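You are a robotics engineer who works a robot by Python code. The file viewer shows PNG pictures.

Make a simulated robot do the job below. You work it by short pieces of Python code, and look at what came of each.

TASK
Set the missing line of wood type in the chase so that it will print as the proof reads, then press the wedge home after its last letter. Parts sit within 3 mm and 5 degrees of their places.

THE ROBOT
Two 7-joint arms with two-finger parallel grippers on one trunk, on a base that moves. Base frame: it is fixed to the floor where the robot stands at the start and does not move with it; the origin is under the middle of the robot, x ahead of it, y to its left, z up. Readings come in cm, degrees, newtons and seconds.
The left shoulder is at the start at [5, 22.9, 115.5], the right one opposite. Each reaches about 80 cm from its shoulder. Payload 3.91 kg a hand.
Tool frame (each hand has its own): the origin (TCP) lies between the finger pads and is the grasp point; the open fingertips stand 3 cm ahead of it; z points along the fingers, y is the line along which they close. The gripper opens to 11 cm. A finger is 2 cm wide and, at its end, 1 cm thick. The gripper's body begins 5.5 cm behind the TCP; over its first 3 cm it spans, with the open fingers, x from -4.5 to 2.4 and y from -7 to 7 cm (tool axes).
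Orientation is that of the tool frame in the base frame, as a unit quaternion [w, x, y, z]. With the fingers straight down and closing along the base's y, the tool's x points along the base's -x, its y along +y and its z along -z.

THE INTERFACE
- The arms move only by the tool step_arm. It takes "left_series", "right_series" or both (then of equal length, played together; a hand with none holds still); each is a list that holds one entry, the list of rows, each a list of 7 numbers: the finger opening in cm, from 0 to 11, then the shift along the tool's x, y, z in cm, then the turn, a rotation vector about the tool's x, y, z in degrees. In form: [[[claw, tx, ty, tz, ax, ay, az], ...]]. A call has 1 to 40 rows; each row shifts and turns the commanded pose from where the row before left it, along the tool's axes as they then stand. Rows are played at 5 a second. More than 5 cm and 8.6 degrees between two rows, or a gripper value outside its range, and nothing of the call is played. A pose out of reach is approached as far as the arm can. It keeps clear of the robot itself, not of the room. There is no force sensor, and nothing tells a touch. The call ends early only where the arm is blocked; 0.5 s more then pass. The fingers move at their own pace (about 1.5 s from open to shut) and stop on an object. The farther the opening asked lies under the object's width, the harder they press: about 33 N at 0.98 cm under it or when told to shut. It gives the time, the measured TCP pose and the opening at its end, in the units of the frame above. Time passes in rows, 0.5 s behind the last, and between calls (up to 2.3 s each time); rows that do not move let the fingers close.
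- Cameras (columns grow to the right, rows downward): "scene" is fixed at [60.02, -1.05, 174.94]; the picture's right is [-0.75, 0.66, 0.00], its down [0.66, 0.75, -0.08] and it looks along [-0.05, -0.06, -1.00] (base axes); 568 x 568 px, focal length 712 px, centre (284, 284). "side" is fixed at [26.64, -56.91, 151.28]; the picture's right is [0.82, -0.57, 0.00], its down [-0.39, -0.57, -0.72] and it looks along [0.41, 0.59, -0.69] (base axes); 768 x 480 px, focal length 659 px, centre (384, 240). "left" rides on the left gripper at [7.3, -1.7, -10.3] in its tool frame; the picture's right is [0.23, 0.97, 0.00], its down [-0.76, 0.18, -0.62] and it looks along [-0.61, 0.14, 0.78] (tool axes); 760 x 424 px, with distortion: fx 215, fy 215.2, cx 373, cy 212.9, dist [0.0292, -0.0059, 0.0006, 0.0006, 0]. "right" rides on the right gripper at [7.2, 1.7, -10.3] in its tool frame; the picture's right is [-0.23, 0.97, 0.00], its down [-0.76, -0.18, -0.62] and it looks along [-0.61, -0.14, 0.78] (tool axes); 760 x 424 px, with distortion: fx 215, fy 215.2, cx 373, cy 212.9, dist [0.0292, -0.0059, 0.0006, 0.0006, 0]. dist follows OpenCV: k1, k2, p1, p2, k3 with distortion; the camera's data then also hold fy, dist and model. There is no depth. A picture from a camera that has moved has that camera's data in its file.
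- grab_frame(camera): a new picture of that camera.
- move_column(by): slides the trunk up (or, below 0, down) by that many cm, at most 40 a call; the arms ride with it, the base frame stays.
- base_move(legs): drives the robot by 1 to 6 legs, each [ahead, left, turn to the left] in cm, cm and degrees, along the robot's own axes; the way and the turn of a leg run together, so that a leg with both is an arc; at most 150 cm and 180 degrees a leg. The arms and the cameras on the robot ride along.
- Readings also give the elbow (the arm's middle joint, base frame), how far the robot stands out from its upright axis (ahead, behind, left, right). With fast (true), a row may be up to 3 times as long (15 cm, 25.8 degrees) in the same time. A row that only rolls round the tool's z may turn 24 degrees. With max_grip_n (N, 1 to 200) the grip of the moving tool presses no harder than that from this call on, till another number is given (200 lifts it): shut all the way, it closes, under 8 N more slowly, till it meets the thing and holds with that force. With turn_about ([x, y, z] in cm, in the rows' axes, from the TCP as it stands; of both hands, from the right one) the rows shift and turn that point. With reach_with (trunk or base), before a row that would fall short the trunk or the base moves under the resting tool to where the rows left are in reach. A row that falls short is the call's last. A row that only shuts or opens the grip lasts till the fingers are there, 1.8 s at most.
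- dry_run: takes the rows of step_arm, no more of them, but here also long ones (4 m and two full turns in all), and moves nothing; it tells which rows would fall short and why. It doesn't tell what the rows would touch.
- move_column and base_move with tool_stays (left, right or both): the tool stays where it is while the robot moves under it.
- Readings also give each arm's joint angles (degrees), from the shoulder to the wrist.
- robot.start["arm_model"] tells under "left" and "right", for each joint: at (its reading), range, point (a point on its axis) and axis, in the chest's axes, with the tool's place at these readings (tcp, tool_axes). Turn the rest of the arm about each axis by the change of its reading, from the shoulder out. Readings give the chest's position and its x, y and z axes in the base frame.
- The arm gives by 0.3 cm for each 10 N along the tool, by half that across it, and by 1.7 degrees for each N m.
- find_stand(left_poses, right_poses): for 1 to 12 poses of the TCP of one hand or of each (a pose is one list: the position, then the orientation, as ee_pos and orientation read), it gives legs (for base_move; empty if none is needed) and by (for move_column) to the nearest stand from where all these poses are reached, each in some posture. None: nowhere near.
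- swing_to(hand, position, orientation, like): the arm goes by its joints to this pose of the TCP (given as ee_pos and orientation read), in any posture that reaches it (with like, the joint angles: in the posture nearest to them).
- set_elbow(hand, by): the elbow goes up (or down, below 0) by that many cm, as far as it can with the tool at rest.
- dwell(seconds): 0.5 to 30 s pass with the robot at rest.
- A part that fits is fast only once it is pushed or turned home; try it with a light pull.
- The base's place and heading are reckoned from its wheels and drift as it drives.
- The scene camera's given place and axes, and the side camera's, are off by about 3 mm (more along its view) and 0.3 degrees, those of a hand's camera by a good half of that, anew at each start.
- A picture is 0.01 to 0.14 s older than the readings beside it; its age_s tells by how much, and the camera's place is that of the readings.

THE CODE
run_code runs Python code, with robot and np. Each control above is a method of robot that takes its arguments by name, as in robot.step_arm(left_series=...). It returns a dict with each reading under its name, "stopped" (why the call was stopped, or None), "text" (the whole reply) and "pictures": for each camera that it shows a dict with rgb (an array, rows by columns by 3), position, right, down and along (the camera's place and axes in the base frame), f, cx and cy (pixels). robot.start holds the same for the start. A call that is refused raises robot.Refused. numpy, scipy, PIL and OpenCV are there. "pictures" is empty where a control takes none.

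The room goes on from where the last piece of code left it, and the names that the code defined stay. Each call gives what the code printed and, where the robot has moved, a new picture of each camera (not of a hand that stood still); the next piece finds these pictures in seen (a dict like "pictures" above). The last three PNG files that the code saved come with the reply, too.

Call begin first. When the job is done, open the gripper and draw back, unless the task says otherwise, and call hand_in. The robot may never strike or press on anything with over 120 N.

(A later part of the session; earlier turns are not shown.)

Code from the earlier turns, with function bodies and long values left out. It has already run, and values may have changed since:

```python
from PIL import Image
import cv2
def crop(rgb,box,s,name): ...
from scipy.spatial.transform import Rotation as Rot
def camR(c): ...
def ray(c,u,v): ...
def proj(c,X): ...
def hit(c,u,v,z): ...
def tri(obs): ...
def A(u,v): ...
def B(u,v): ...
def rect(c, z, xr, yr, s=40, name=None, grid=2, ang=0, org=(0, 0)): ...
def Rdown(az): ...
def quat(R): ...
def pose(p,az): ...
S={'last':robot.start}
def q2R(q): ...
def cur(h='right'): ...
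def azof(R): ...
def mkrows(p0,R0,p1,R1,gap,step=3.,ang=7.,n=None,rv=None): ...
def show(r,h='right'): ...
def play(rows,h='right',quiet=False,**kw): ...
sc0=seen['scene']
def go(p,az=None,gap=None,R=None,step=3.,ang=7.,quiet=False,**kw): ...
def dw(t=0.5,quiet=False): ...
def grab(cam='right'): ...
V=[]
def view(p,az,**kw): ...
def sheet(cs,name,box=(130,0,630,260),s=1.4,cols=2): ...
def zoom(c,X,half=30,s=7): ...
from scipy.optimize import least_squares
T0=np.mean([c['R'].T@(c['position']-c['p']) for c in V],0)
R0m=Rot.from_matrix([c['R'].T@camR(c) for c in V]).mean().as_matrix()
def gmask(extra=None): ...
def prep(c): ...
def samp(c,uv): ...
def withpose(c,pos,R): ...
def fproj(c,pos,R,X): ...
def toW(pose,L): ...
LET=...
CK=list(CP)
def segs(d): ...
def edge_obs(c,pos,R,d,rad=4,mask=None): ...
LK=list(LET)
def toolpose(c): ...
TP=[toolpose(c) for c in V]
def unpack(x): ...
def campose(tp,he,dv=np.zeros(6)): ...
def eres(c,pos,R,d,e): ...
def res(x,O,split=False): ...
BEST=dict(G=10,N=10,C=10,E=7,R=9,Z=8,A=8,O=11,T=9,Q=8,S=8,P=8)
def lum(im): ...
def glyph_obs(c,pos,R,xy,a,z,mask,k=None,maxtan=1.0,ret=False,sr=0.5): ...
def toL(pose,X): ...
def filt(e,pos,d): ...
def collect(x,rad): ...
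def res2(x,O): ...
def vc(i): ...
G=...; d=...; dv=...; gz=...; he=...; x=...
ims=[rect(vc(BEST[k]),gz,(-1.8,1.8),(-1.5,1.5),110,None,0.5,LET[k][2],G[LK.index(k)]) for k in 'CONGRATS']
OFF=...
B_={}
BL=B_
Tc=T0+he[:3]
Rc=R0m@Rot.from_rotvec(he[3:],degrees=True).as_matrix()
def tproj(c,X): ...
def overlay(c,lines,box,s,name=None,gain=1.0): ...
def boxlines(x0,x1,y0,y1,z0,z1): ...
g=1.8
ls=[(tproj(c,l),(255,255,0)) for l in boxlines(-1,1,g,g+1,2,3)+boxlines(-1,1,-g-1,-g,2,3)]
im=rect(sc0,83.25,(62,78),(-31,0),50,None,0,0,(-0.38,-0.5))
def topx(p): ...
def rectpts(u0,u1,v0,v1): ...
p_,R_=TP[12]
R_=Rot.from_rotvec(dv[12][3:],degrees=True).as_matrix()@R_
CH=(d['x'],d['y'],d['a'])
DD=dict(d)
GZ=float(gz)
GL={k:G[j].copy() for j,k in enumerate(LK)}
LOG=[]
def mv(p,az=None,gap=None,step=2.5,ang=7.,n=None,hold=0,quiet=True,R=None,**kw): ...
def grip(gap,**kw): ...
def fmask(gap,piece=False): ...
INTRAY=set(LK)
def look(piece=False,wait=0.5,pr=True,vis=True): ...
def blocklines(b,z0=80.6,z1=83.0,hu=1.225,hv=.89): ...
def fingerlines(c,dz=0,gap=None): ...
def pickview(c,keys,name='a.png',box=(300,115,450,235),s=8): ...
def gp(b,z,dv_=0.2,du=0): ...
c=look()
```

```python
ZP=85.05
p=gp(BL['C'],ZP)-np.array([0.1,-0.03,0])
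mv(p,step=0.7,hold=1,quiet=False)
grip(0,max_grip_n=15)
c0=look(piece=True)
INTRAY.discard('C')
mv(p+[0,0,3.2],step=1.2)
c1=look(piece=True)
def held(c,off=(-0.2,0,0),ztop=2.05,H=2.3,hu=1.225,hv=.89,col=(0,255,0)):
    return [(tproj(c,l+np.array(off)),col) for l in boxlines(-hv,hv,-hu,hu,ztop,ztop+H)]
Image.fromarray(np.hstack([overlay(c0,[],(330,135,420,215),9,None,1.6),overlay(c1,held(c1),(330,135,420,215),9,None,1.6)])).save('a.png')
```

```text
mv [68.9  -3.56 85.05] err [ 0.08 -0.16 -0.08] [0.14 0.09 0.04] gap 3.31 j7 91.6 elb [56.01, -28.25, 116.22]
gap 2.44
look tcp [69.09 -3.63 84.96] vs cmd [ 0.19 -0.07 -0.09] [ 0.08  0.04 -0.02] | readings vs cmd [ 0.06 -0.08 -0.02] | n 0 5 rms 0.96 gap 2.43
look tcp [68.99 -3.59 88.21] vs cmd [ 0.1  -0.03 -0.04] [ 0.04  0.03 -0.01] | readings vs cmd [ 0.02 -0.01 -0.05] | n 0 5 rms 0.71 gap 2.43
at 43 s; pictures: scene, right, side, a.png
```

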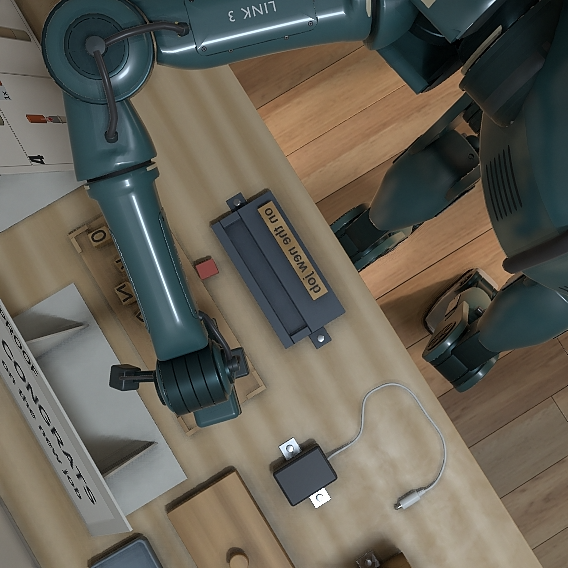

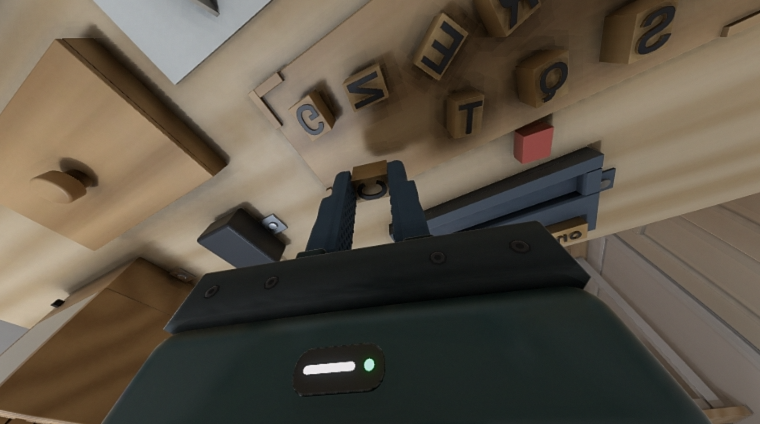

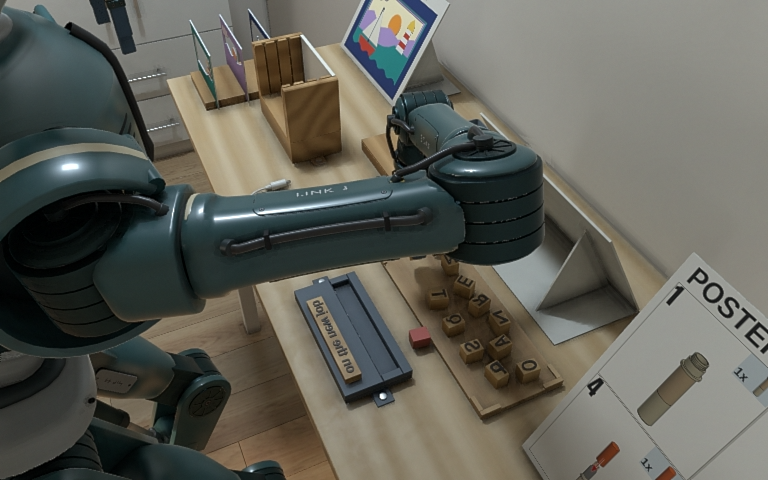

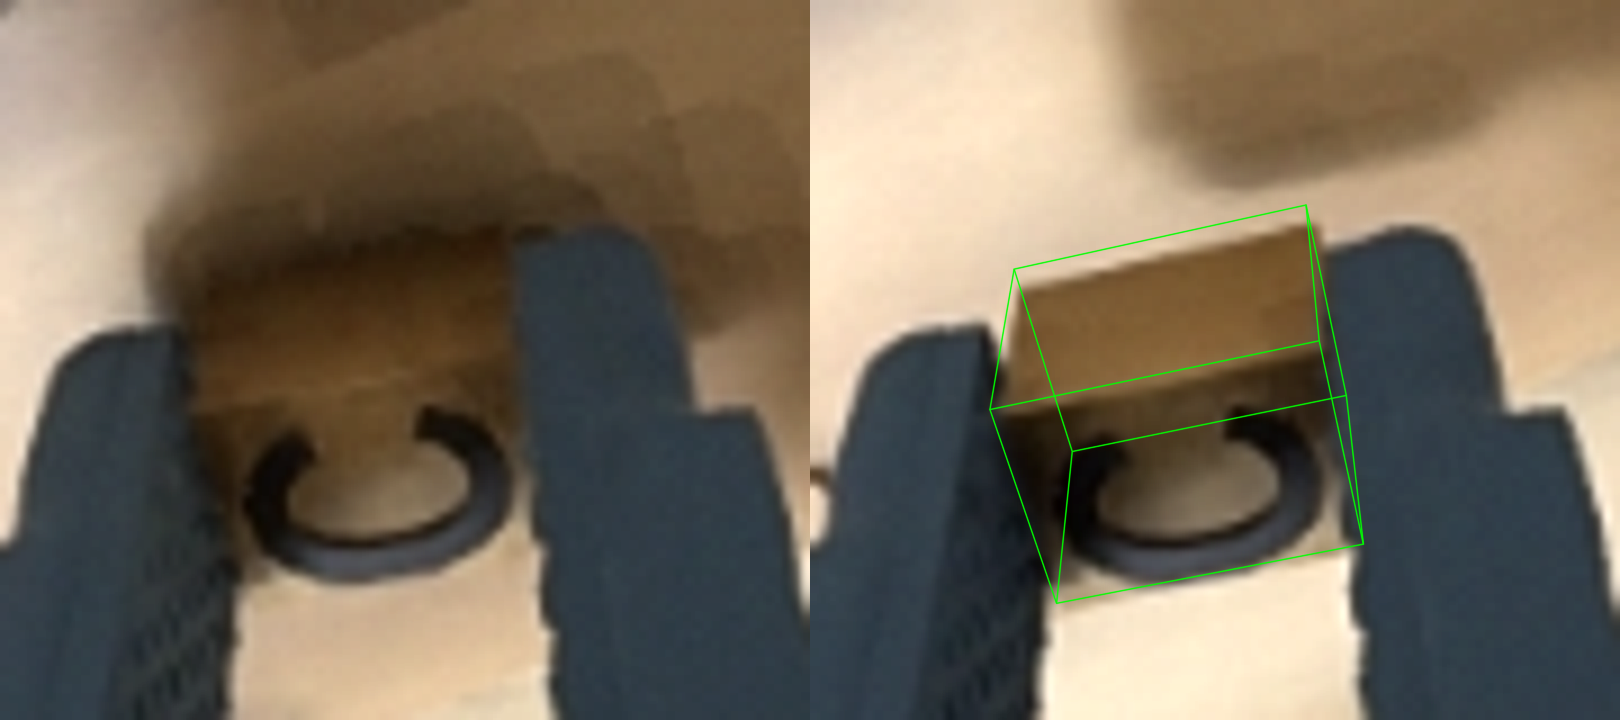

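```python
AZS=CH[2]+90; UC=-0.07
def ch(u,v,z): return toW(CH,np.array([u,v,z],float))
def slotlines(z=None):
    z=z or DD['h']
    return [toW(CH,np.array([(u,v,z) for v in np.linspace(-8.25,8.25,20)])) for u in(UC-1.29,UC+1.29)]+[toW(CH,np.array([(UC-1.29,v,z),(UC+1.29,v,z)])) for v in(-8.25,8.25)]
def placeview(c,off=(-0.28,0.05,0),name='a.png',box=(320,115,430,215),s=8,gain=2.0,H=2.2):
    ls=[(proj(c,l),(255,255,0)) for l in slotlines()]+held(c,off,H=H)[:2]
    return np.hstack([overlay(c,[],box,s,None,gain),overlay(c,ls,box,s,None,gain)]) if name is None else Image.fromarray(np.hstack([overlay(c,[],box,s,None,gain),overlay(c,ls,box,s,None,gain)])).save(name)
def inch(c,off=(-0.28,0.05,4.25)):
    q=toL(CH,c['tp']+c['tR']@np.array(off)); a=azof(c['tR'])-AZS
    print('piece foot in chase: u %.2f (want %.2f) v %.2f z %.2f yaw %.2f'%(q[0],UC,q[1],q[2],a),'tilt',np.round(toL((0,0,CH[2]),c['tR'][:,2])[:2]*57.3,2)); return q,a
mv(ch(UC-.05,-6.5,88.3),AZS)
mv(ch(UC-.05,-6.5,86.45),step=0.8,quiet=False)
c=look(True);inch(c);placeview(c)
```

```text
mv [ 55.46 -14.96  86.45] err [-0.    0.01 -0.09] [-0.3   0.35 -0.19] gap 2.43 j7 -8.1 elb [45.35, -40.9, 116.98]
look tcp [ 55.4  -15.02  86.33] vs cmd [-0.06 -0.05 -0.12] [-0.18  0.41 -0.16] | readings vs cmd [-0.07 -0.02 -0.06] | n 15 3 rms 0.41 gap 2.43
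piece foot in chase: u -0.15 (want -0.07) v -6.86 z 82.08 yaw -0.16 tilt [-0.38 -0.24]
at 48 s; pictures: scene, right, side, a.png
```

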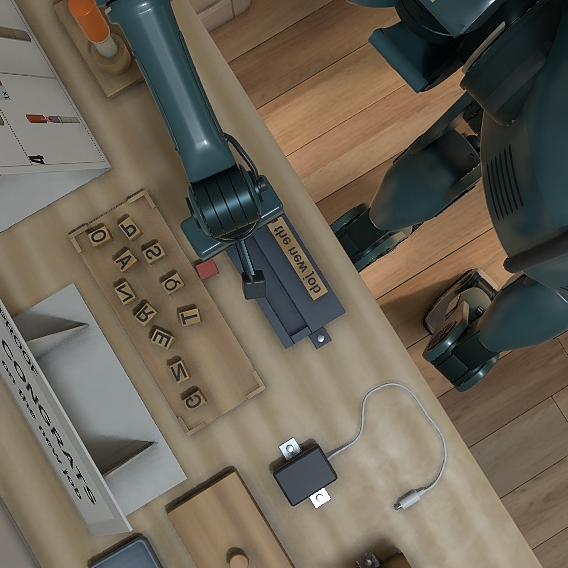

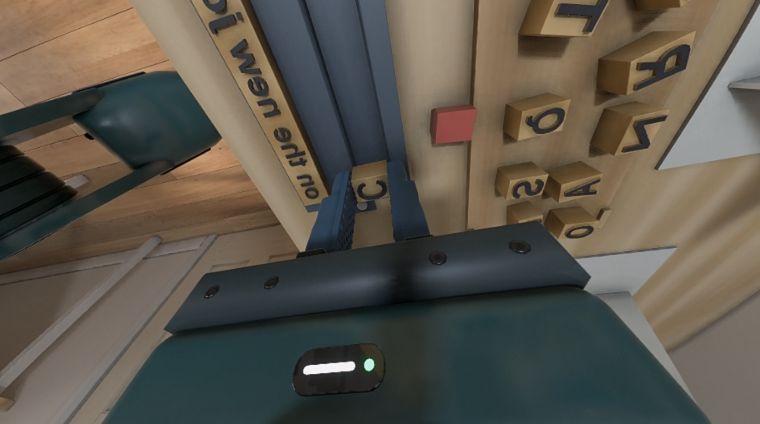

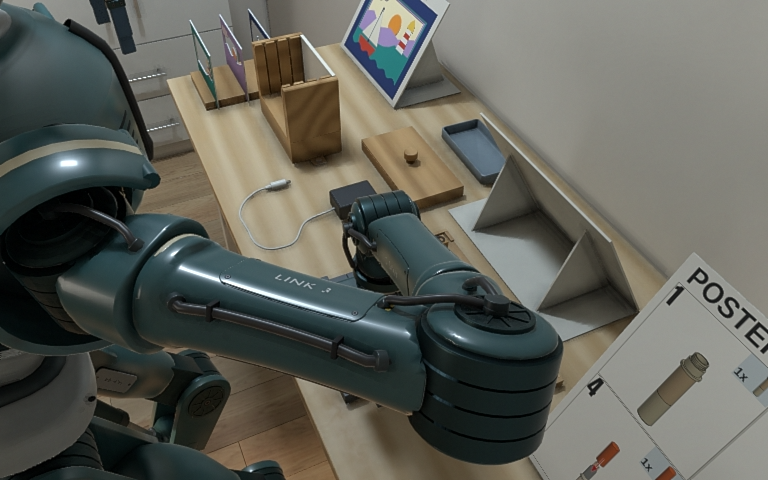

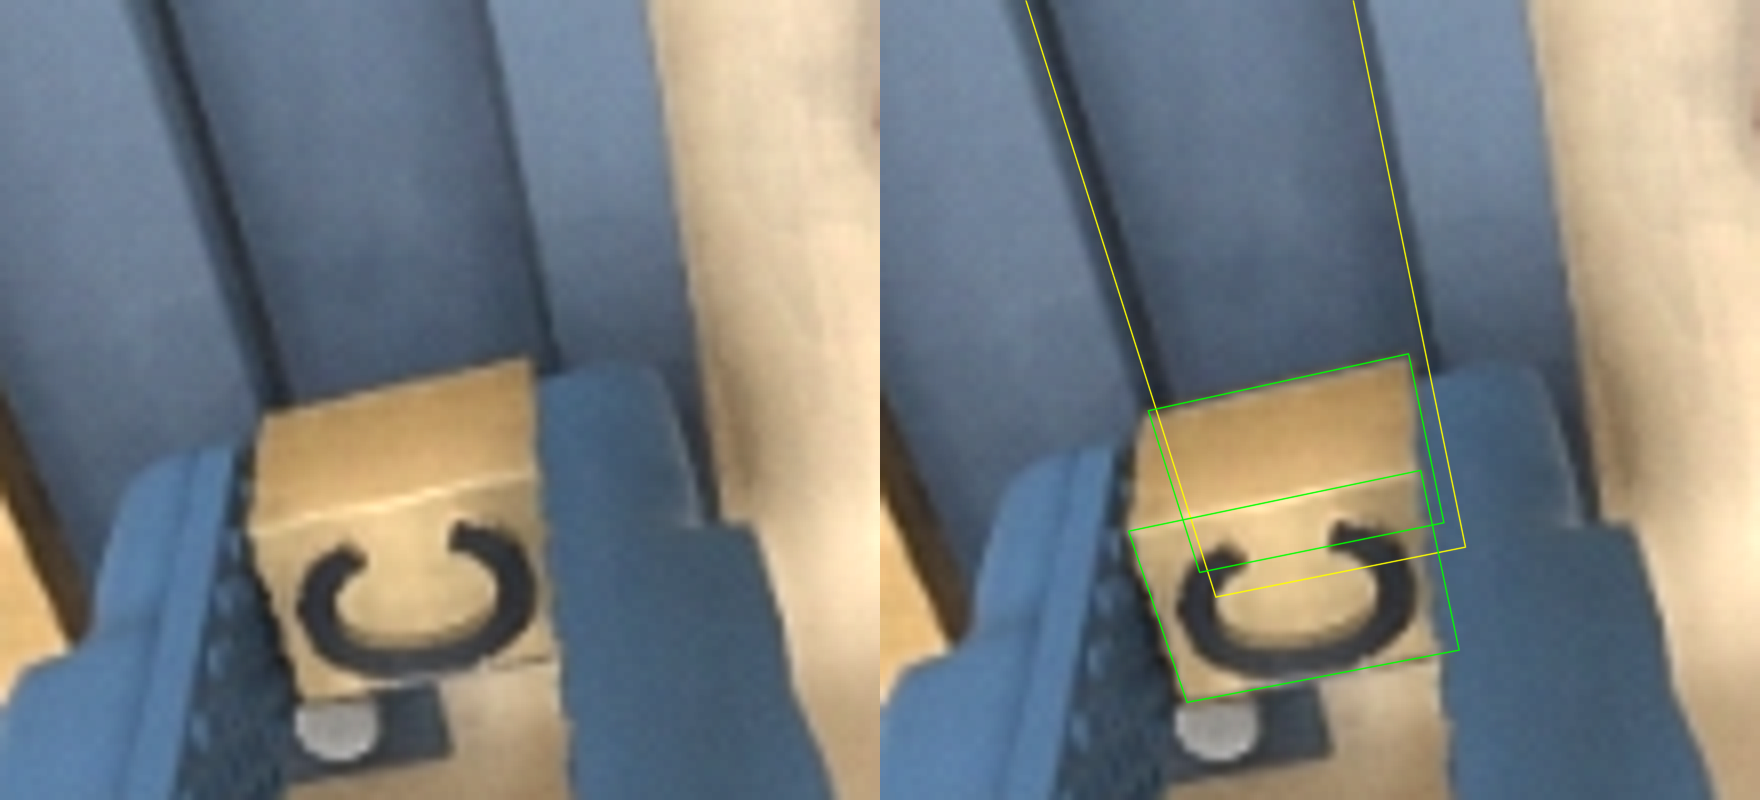

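```python
def rel(du=0,dv_=0,dz=0,dyaw=0,tilt=None,**kw):
    p,R=S['cmd']; q=p+toW((0,0,CH[2]),np.array([du,dv_,dz],float))
    R=Rot.from_rotvec([0,0,dyaw],degrees=True).as_matrix()@R
    if tilt is not None: R=Rot.from_rotvec([tilt[0],tilt[1],0],degrees=True).as_matrix()@R
    return mv(q,R=R,**kw)
rel(0.06,0,0,0.15,tilt=(0.1,-0.25),n=2)
c=look(True);inch(c)
rel(dz=-0.95,step=0.25)
c=look(True);inch(c);placeview(c)
```

```text
look tcp [ 55.55 -15.06  86.39] vs cmd [ 0.03 -0.09 -0.06] [-0.16 -0.01 -0.3 ] | readings vs cmd [-0.02 -0.04 -0.03] | n 16 3 rms 0.38 gap 2.43
piece foot in chase: u 0.06 (want -0.07) v -6.86 z 82.14 yaw -0.15 tilt [ 0.27 -0.02]
look tcp [ 55.46 -15.04  85.46] vs cmd [-0.06 -0.07 -0.04] [-0.16  0.03 -0.27] | readings vs cmd [-0.03 -0.05 -0.06] | n 16 2 rms 0.26 gap 2.43
piece foot in chase: u -0.04 (want -0.07) v -6.86 z 81.21 yaw -0.12 tilt [ 0.22 -0.02]
at 51 s; pictures: scene, right, side, a.png
```

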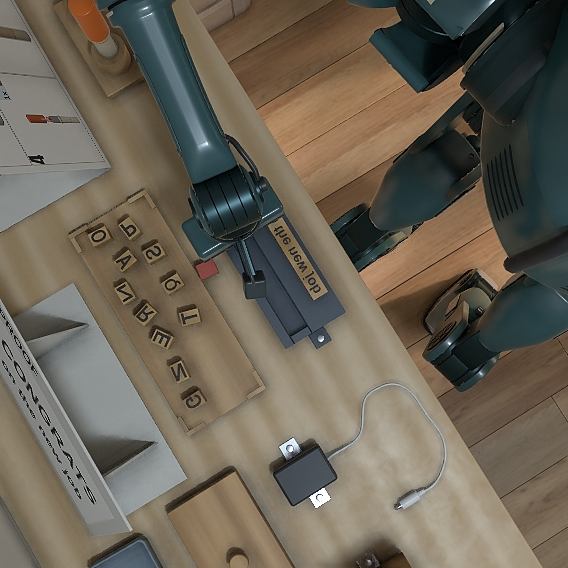

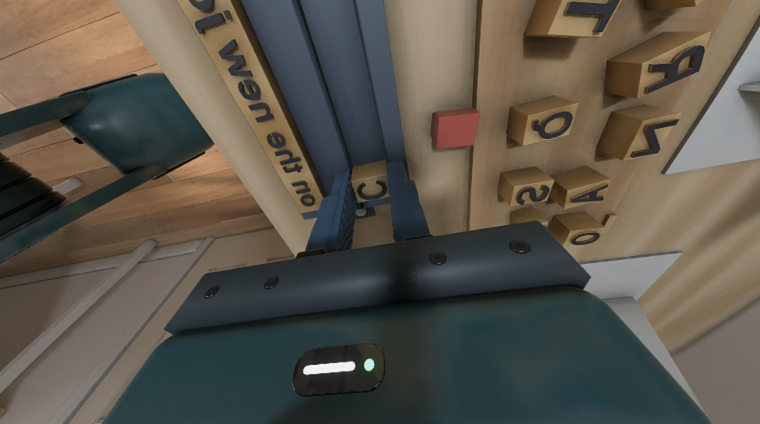

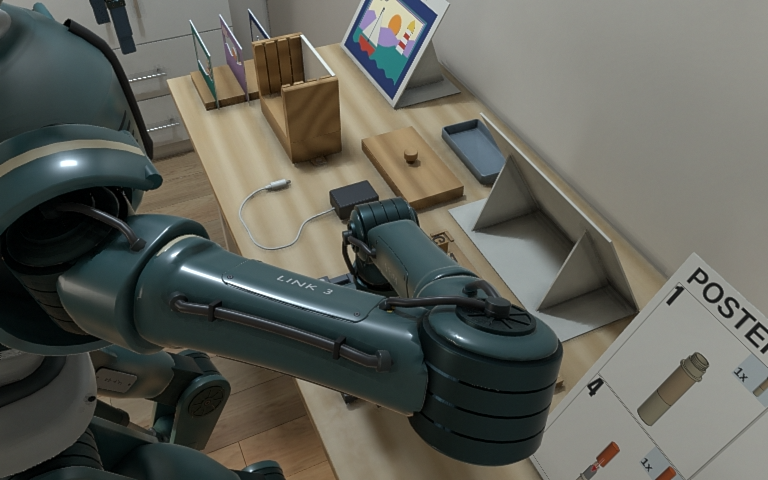

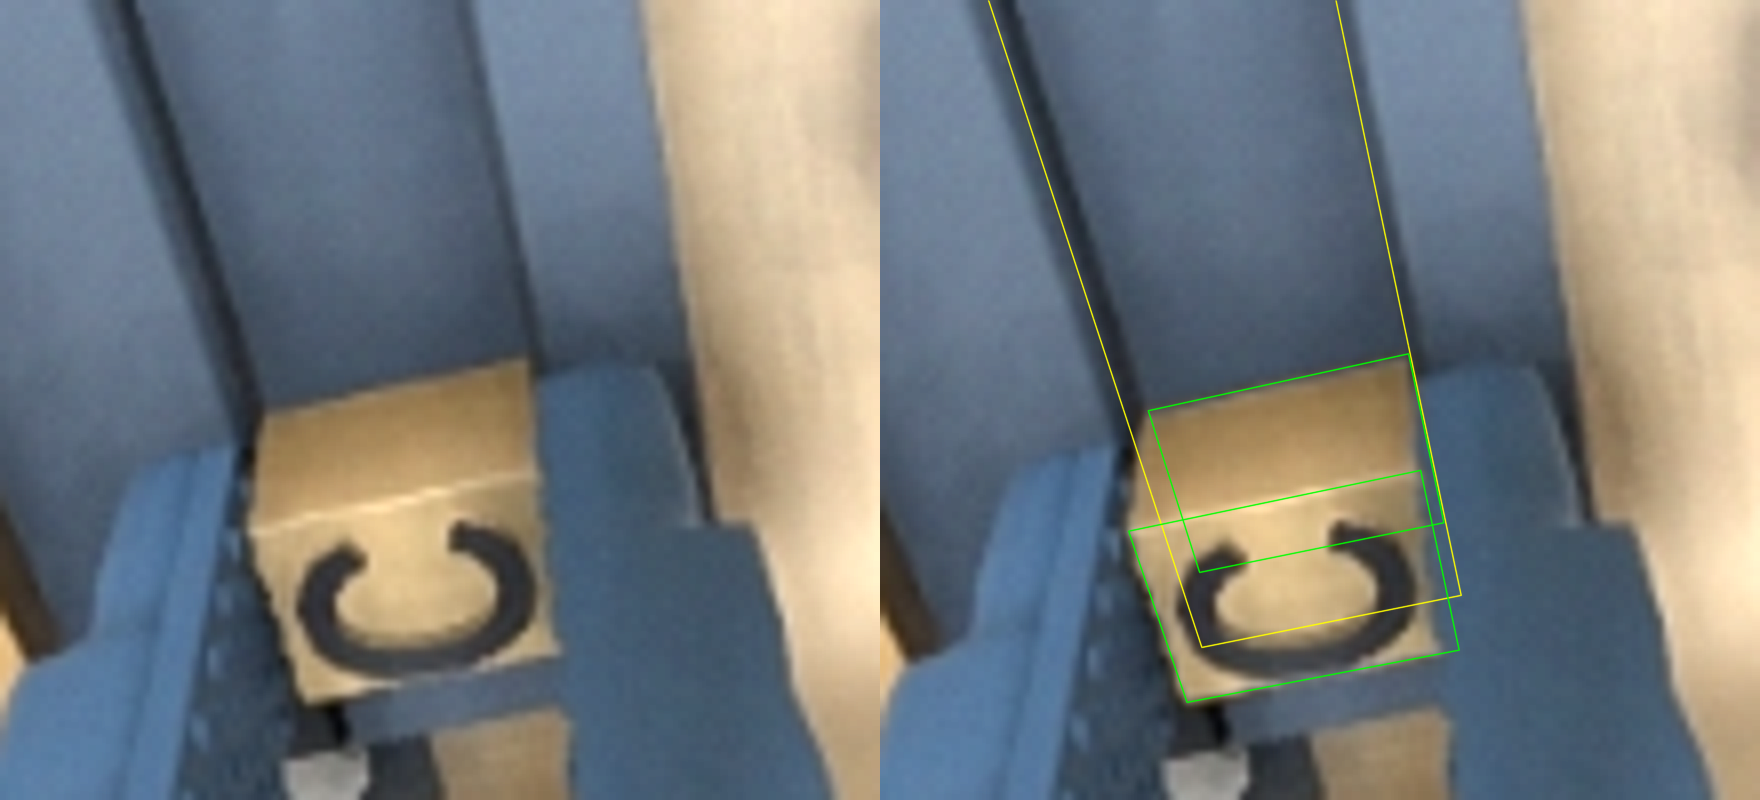

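```python
def patchshift(a,b,box=(354,178,388,200)):
    A_=a['rgb'][...,1].astype(np.float32);B2=b['rgb'][...,1].astype(np.float32)
    t=A_[box[1]:box[3],box[0]:box[2]];im=B2[box[1]-6:box[3]+6,box[0]-6:box[2]+6]
    m=cv2.matchTemplate(im,t,cv2.TM_CCOEFF_NORMED);r_,c_=np.unravel_index(m.argmax(),m.shape)
    if r_ in(0,12) or c_ in (0,12): return (c_-6,r_-6,float(m.max()))
    pk=lambda a,b,c:0.5*(a-c)/(a-2*b+c)
    return np.round([c_-6+pk(*m[r_,c_-1:c_+2]),r_-6+pk(*m[r_-1:r_+2,c_]),m.max()],2)
ref=c
rel(du=-0.03,dz=-0.25,n=2);c=look(True);inch(c);print(patchshift(ref,c))
for i in range(3):
    rel(dv_=-0.2,n=2);c=look(True);inch(c);print(patchshift(ref,c))
placeview(c)
```

```text
look tcp [ 55.45 -15.02  85.14] vs cmd [-0.04 -0.05 -0.11] [-0.09  0.03 -0.32] | readings vs cmd [-0.04  0.04 -0.09] | n 15 1 rms 0.22 gap 2.43
piece foot in chase: u -0.05 (want -0.07) v -6.83 z 80.89 yaw -0.17 tilt [0.22 0.05]
[ 0.02 -0.03  1.  ]
look tcp [ 55.42 -15.22  85.23] vs cmd [-0.04 -0.05 -0.02] [-0.09  0.03 -0.34] | readings vs cmd [-0.05  0.05  0.07] | n 15 1 rms 0.23 gap 2.43
piece foot in chase: u -0.05 (want -0.07) v -7.03 z 80.98 yaw -0.19 tilt [0.21 0.05]
[ 0.01 -0.03  1.  ]
look tcp [ 55.4  -15.37  85.22] vs cmd [-0.02 -0.01 -0.03] [-0.11 -0.   -0.25] | readings vs cmd [ 0.    0.04 -0.03] | n 13 2 rms 0.28 gap 2.43
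piece foot in chase: u -0.04 (want -0.07) v -7.19 z 80.97 yaw -0.10 tilt [0.25 0.04]
[ 0.01 -0.02  1.  ]
look tcp [ 55.35 -15.61  85.14] vs cmd [-0.04 -0.05 -0.11] [-0.11 -0.03 -0.33] | readings vs cmd [-0.07 -0.   -0.14] | n 13 2 rms 0.27 gap 2.43
piece foot in chase: u -0.05 (want -0.07) v -7.43 z 80.89 yaw -0.18 tilt [0.27 0.03]
[ 0.01 -0.03  1.  ]
at 55 s; pictures: scene, right, side, a.png
```

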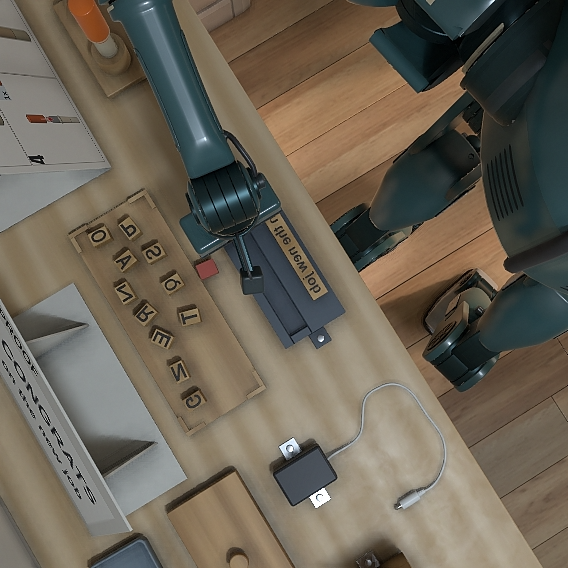

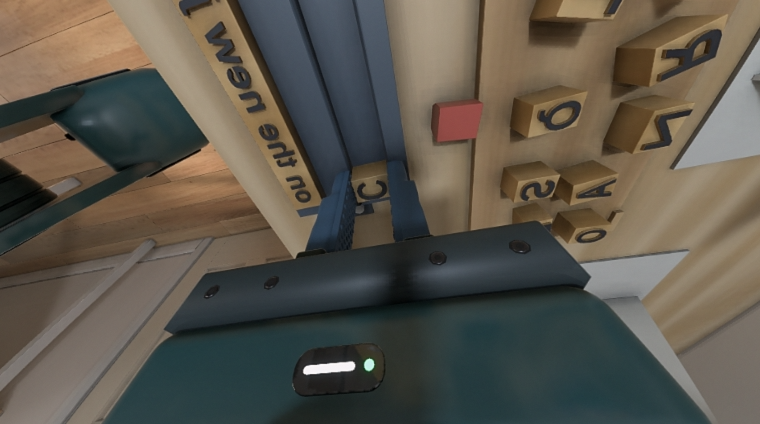

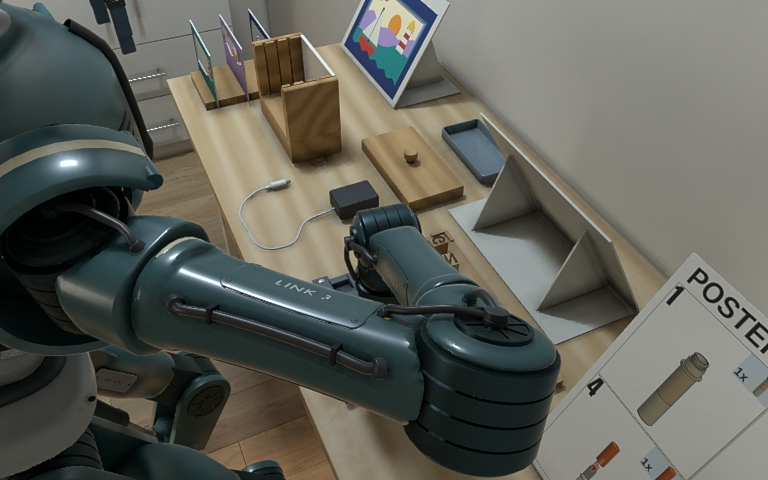

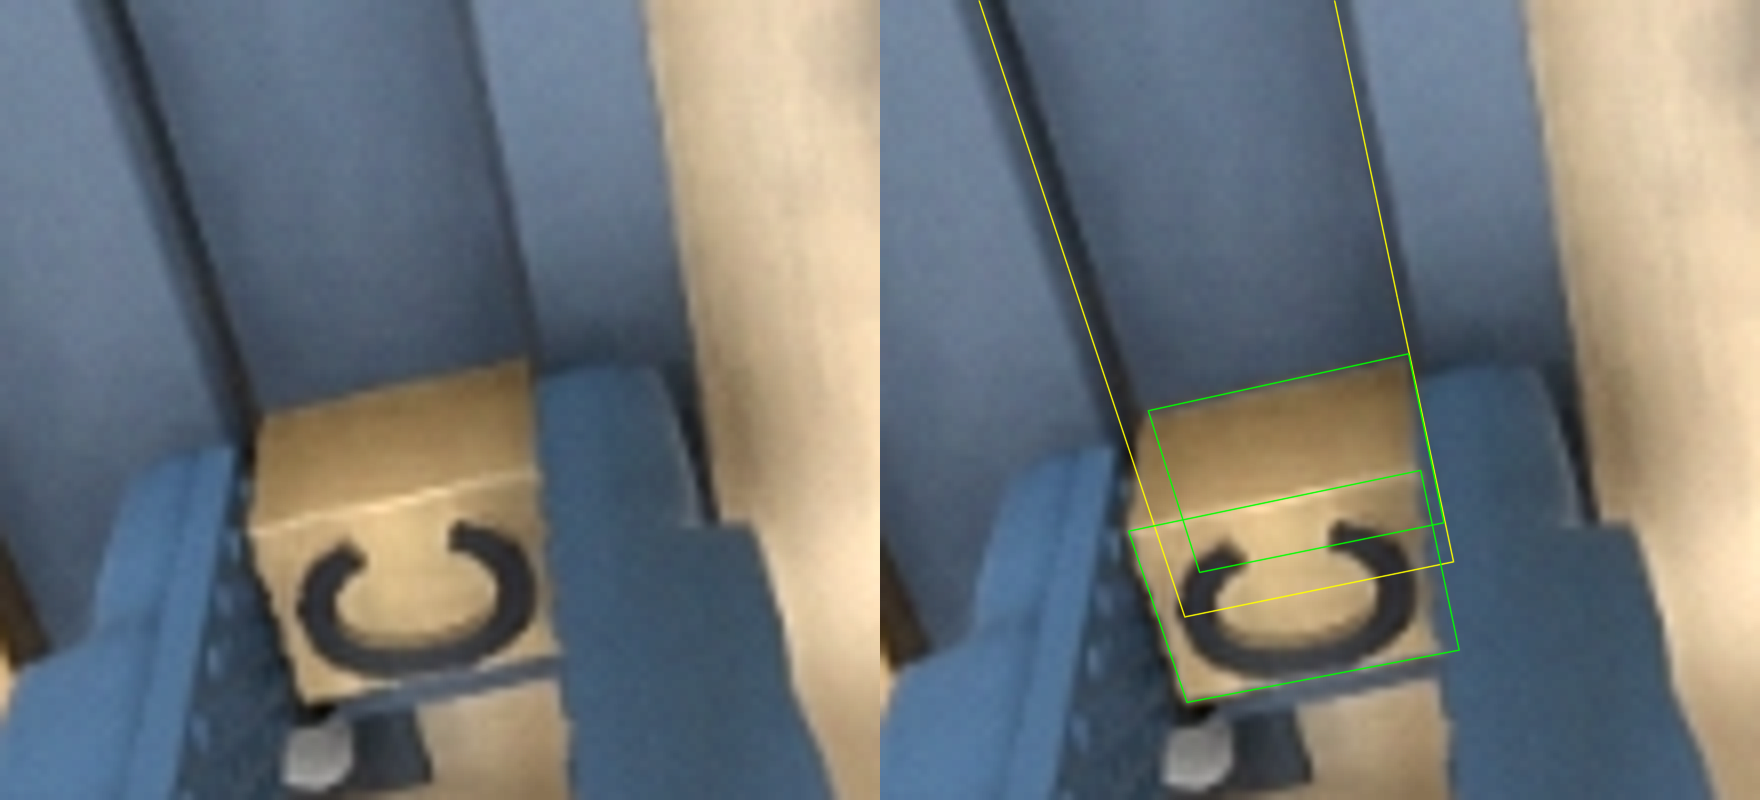

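```python
def cmdcam(c):
    p0=c['tp']-c['err']; R0=Rot.from_rotvec(-c['rerr'],degrees=True).as_matrix()@c['tR']
    return withpose(c,*campose((p0,R0),he))
def lag(a,b,v0,v1,s=30):
    # apparent shift of the standing line between two looks if the hand had followed its commands exactly
    A_=lum(rect(cmdcam(a),83.0,(-5.9,-3.8),(v0,v1),s,None,0,CH[2],CH[:2]))
    B2=lum(rect(cmdcam(b),83.0,(-6.3,-3.4+1e-6),(v0-.4,v1+.4+1e-6),s,None,0,CH[2],CH[:2]))
    m=cv2.matchTemplate(B2,A_,cv2.TM_CCOEFF_NORMED);r_,c_=np.unravel_index(m.argmax(),m.shape)
    pk=lambda a,b,c:0.5*(a-c)/(a-2*b+c)
    if r_ in(0,m.shape[0]-1) or c_ in (0,m.shape[1]-1): return 'far'
    return np.round([(r_+pk(*m[r_-1:r_+2,c_]))/s-.4,(c_+pk(*m[r_,c_-1:c_+2]))/s-.4,m.max()],3).tolist()
for c in LOG[-5:]: print(lag(LOG[-4],c,-7.5,-3))
base=LOG[-4]
rel(dv_=-0.12,n=2);c=look(True);inch(c);print(patchshift(ref,c),lag(base,c,-7.5,-3))
```

```text
[-0.075, -0.057, 0.987]
[0.002, -0.0, 1.0]
[-0.045, -0.051, 0.98]
[-0.047, 0.016, 0.977]
[0.006, -0.018, 0.979]
look tcp [ 55.35 -15.64  85.14] vs cmd [-0.02  0.04 -0.11] [ 0.01 -0.04 -0.24] | readings vs cmd [-0.07  0.12 -0.1 ] | n 14 2 rms 0.24 gap 2.43
piece foot in chase: u -0.05 (want -0.07) v -7.45 z 80.89 yaw -0.09 tilt [0.27 0.16]
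[ 0.02 -0.03  1.  ] [-0.004, 0.074, 0.984]
at 56 s; pictures: scene, side
```

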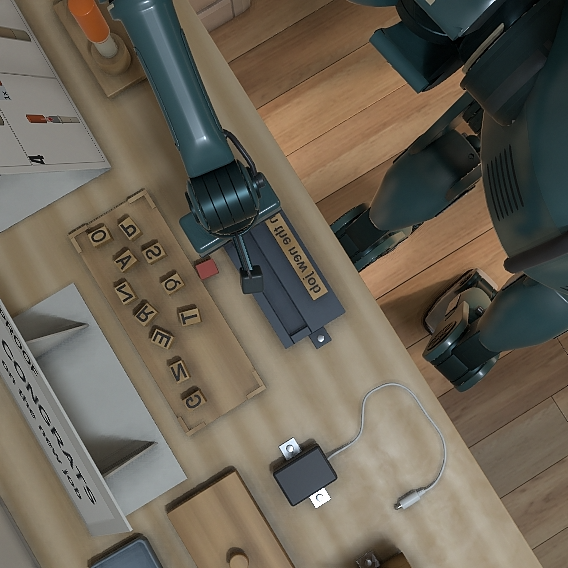

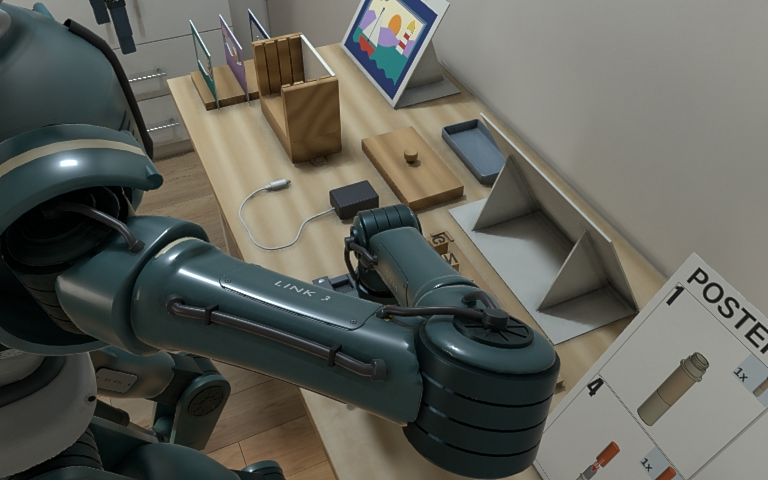

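```python
rel(dv_=0.07,dz=-0.2,n=2);c=look(True);inch(c);print(patchshift(ref,c),lag(base,c,-7.5,-3))
grip(3.2)
c=look(True);print(patchshift(ref,c),lag(base,c,-7.5,-3))
rel(dz=2.0,step=0.7)
mv(ch(UC-1.7,-12.5,87.5),AZS)
c=look()
def topview(c,z=83.0,vr=(-10,2),name='a.png',s=110): return rect(c,z,(-2.5,2.5),vr,s,name,0.5,CH[2],CH[:2])
im=topview(c,vr=(-10,-3),name='a.png')
```

```text
look tcp [ 55.35 -15.64  85.12] vs cmd [-0.03 -0.03  0.07] [ 0.01 -0.08 -0.23] | readings vs cmd [-0.09  0.06  0.08] | n 14 2 rms 0.24 gap 2.43
piece foot in chase: u -0.04 (want -0.07) v -7.45 z 80.87 yaw -0.08 tilt [0.31 0.16]
[ 0.02 -0.03  1.  ] [-0.094, -0.066, 0.979]
gap 3.2
look tcp [ 55.34 -15.7   85.02] vs cmd [-0.04 -0.09 -0.03] [-0.26  0.18 -0.24] | readings vs cmd [-0.09 -0.01  0.13] | n 14 2 rms 0.33 gap 3.2
[-0.21 -2.13  0.97] [-0.052, -0.107, 0.981]
look tcp [ 52.8  -20.69  87.47] vs cmd [-0.03 -0.09 -0.03] [-0.12  0.03 -0.15] | readings vs cmd [ 0.05 -0.07  0.01] | n 10 2 rms 0.64 gap 3.2
at 61 s; pictures: scene, right, side, a.png
```

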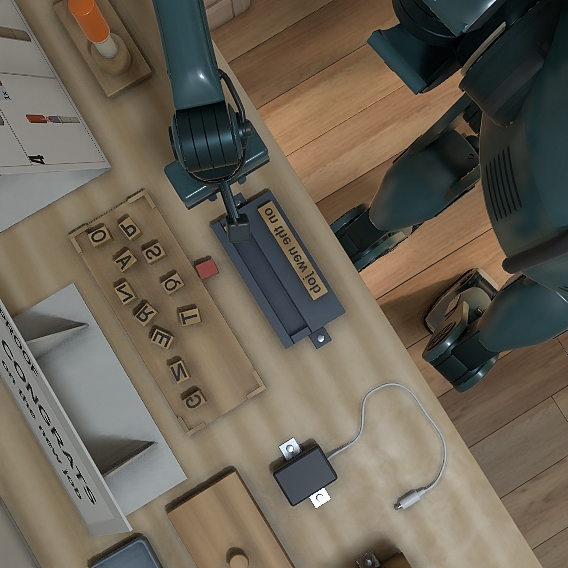

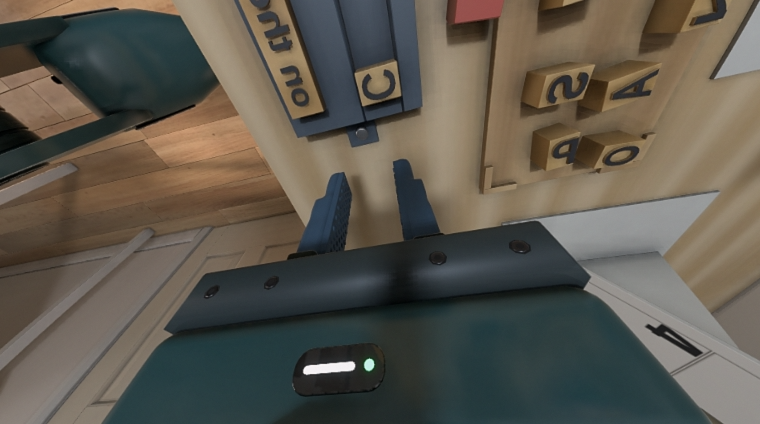

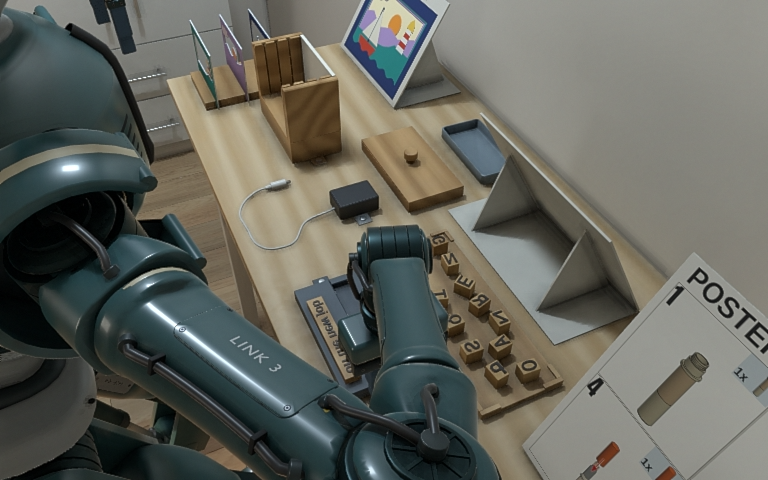

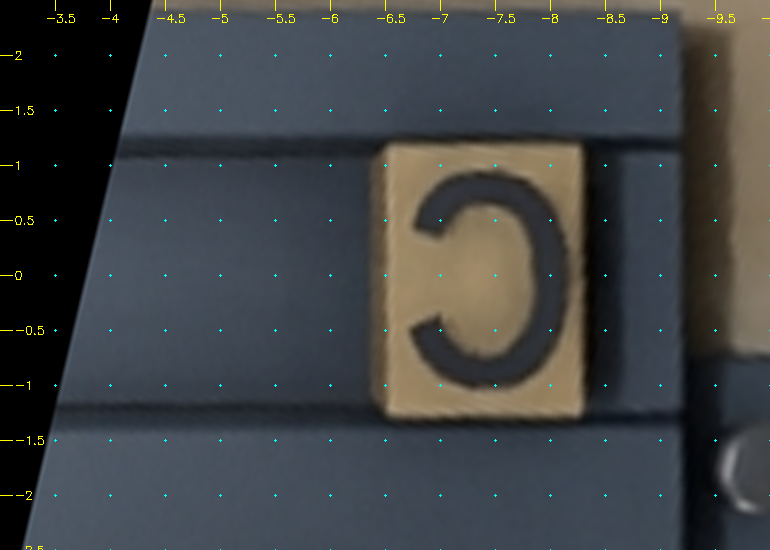

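```python
AZ=BL['O'][2]+90
mv(gp(BL['O'],88.5,-4.5,-1.2),AZ,3.1,quiet=False)
cO=look()
rect(cO,83.0,(63,73),(-31,-19),100,'b.png',0.5)
mv(gp(BL['O'],86.5,0.2,0.1),AZ,3.1,quiet=False)
c=look();pickview(c,'OPA')
```

```text
mv [ 67.34 -30.92  88.5 ] err [-0.21 -0.1  -0.07] [-0.13  0.34  0.2 ] gap 3.11 j7 -49.0 elb [41.44, -42.95, 116.99]
look tcp [ 67.27 -30.98  88.45] vs cmd [-0.06 -0.05 -0.05] [-0.1   0.17  0.12] | readings vs cmd [-0.09 -0.08 -0.08] | n 0 0 rms 0.00 gap 3.11
mv [ 69.64 -26.62  86.5 ] err [-0.16 -0.01 -0.15] [-0.21  0.27  0.2 ] gap 3.11 j7 -43.4 elb [45.23, -40.41, 116.27]
look tcp [ 69.55 -26.66  86.44] vs cmd [-0.08 -0.04 -0.06] [-0.11  0.19  0.13] | readings vs cmd [-0.14 -0.05 -0.13] | n 0 2 rms 0.31 gap 3.11
at 65 s; pictures: scene, right, side, b.png, a.png
```

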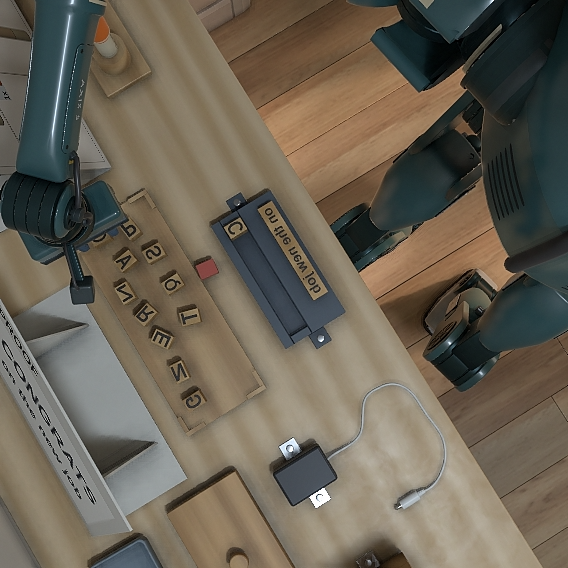

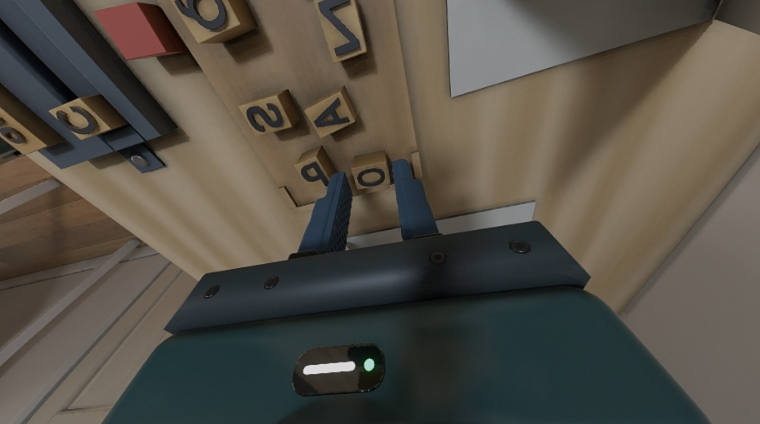

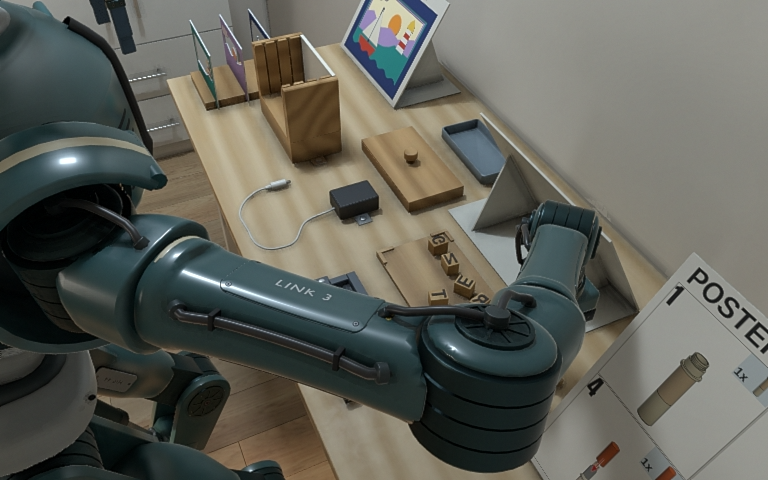

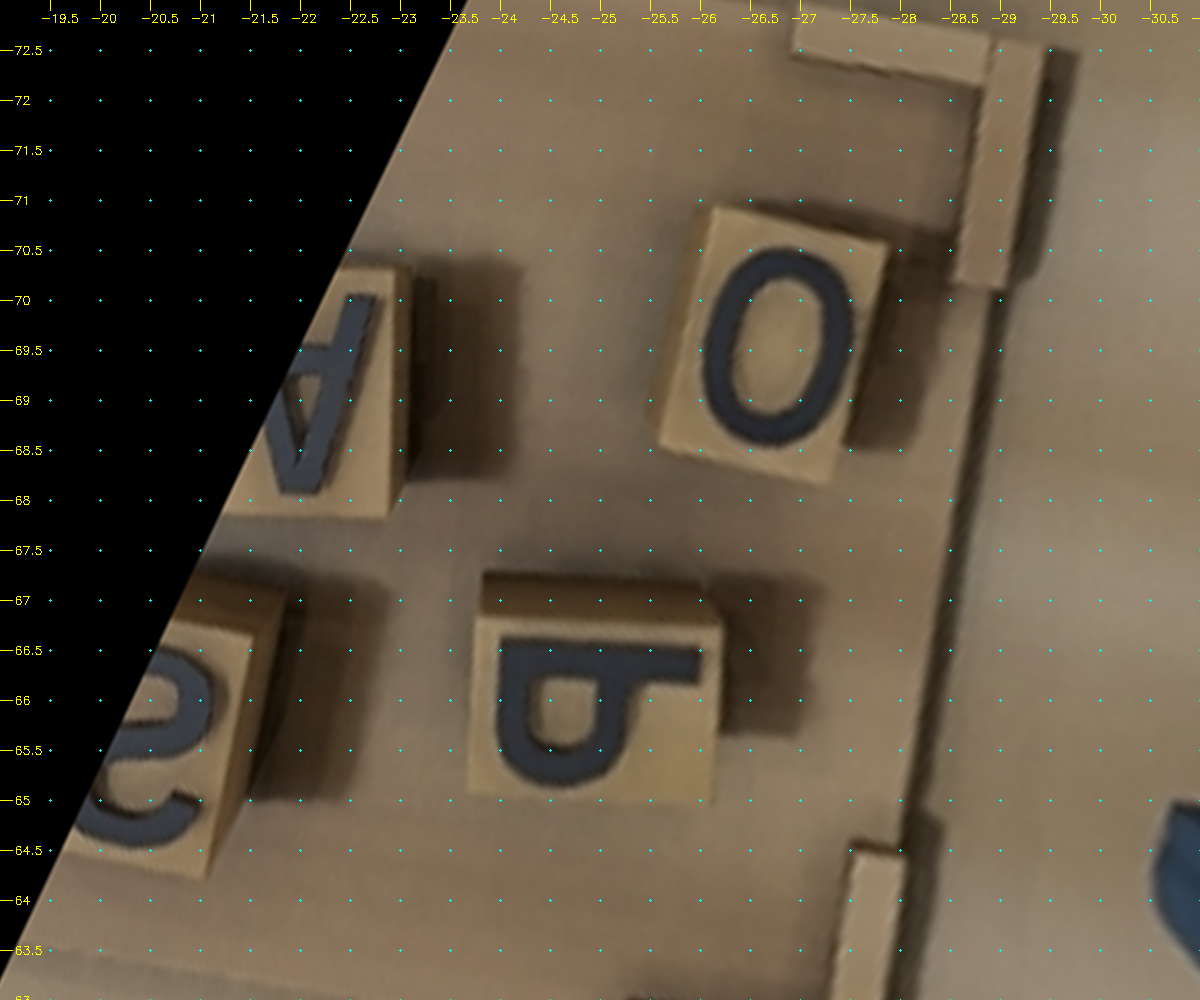

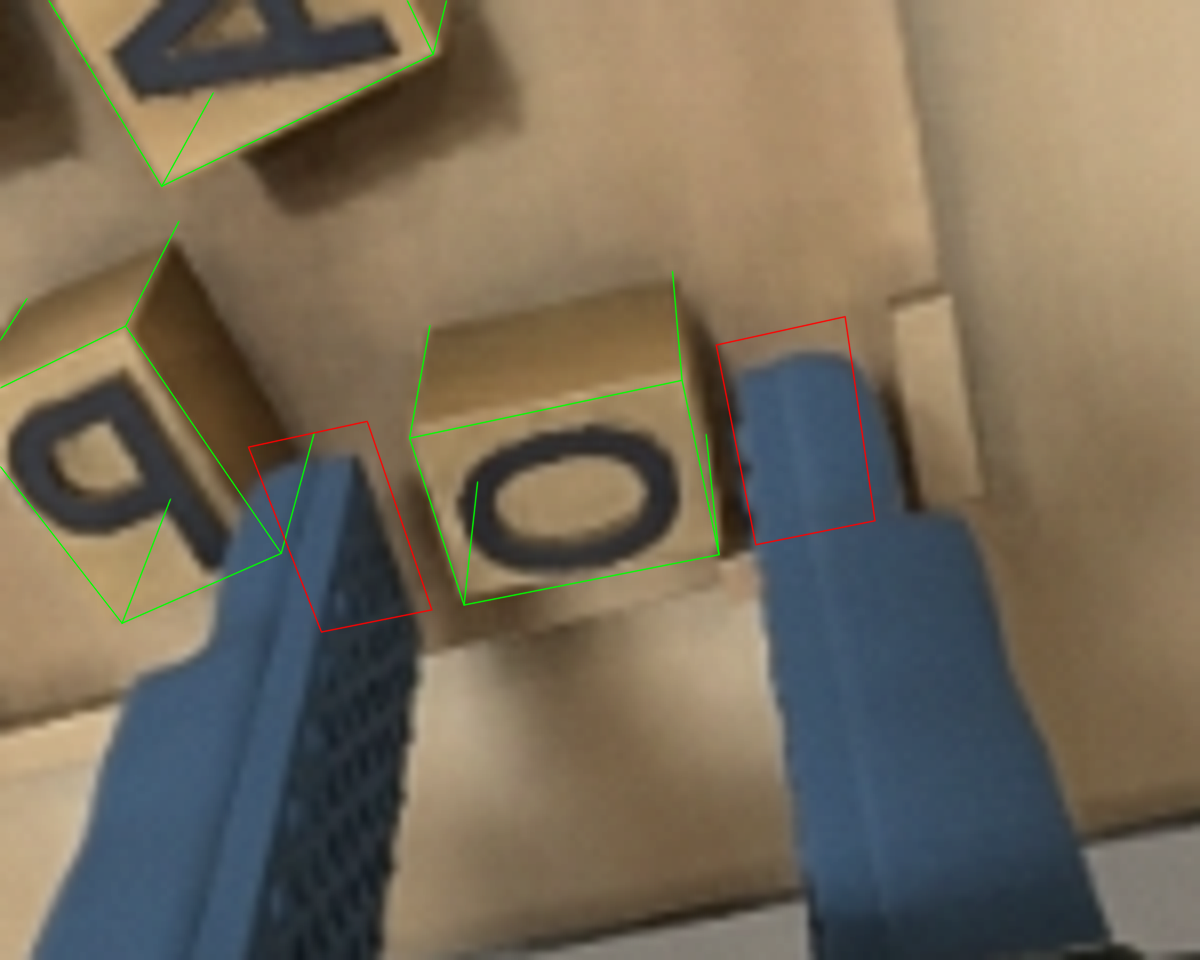

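```python
def relb(b,du,dv_,dz,**kw):
    p,R=S['cmd']; return mv(p+toW((0,0,b[2]),np.array([du,dv_,dz],float)),**kw)
relb(BL['O'],0.08,0.08,-0.35,n=2)
ca=look();print(toL(BL['O'],ca['tp']))
relb(BL['O'],0,0,-0.5,n=3)
cb=look();print(toL(BL['O'],cb['tp']))
Image.fromarray(np.hstack([pickview(ca,'OP',None,(310,130,420,215)),pickview(cb,'OP',None,(310,130,420,215))])).save('a.png')
```

```text
look tcp [ 69.72 -26.63  86.14] vs cmd [-0.01 -0.07 -0.01] [-0.08  0.15  0.09] | readings vs cmd [-0.08 -0.11 -0.04] | n 0 2 rms 0.37 gap 3.11
[ 0.18  0.21 86.14]
look tcp [ 69.74 -26.62  85.61] vs cmd [ 0.   -0.05 -0.04] [-0.1   0.16  0.11] | readings vs cmd [-0.05 -0.03 -0.09] | n 0 2 rms 0.37 gap 3.11
[ 0.19  0.23 85.61]
at 68 s; pictures: scene, right, side, a.png
```

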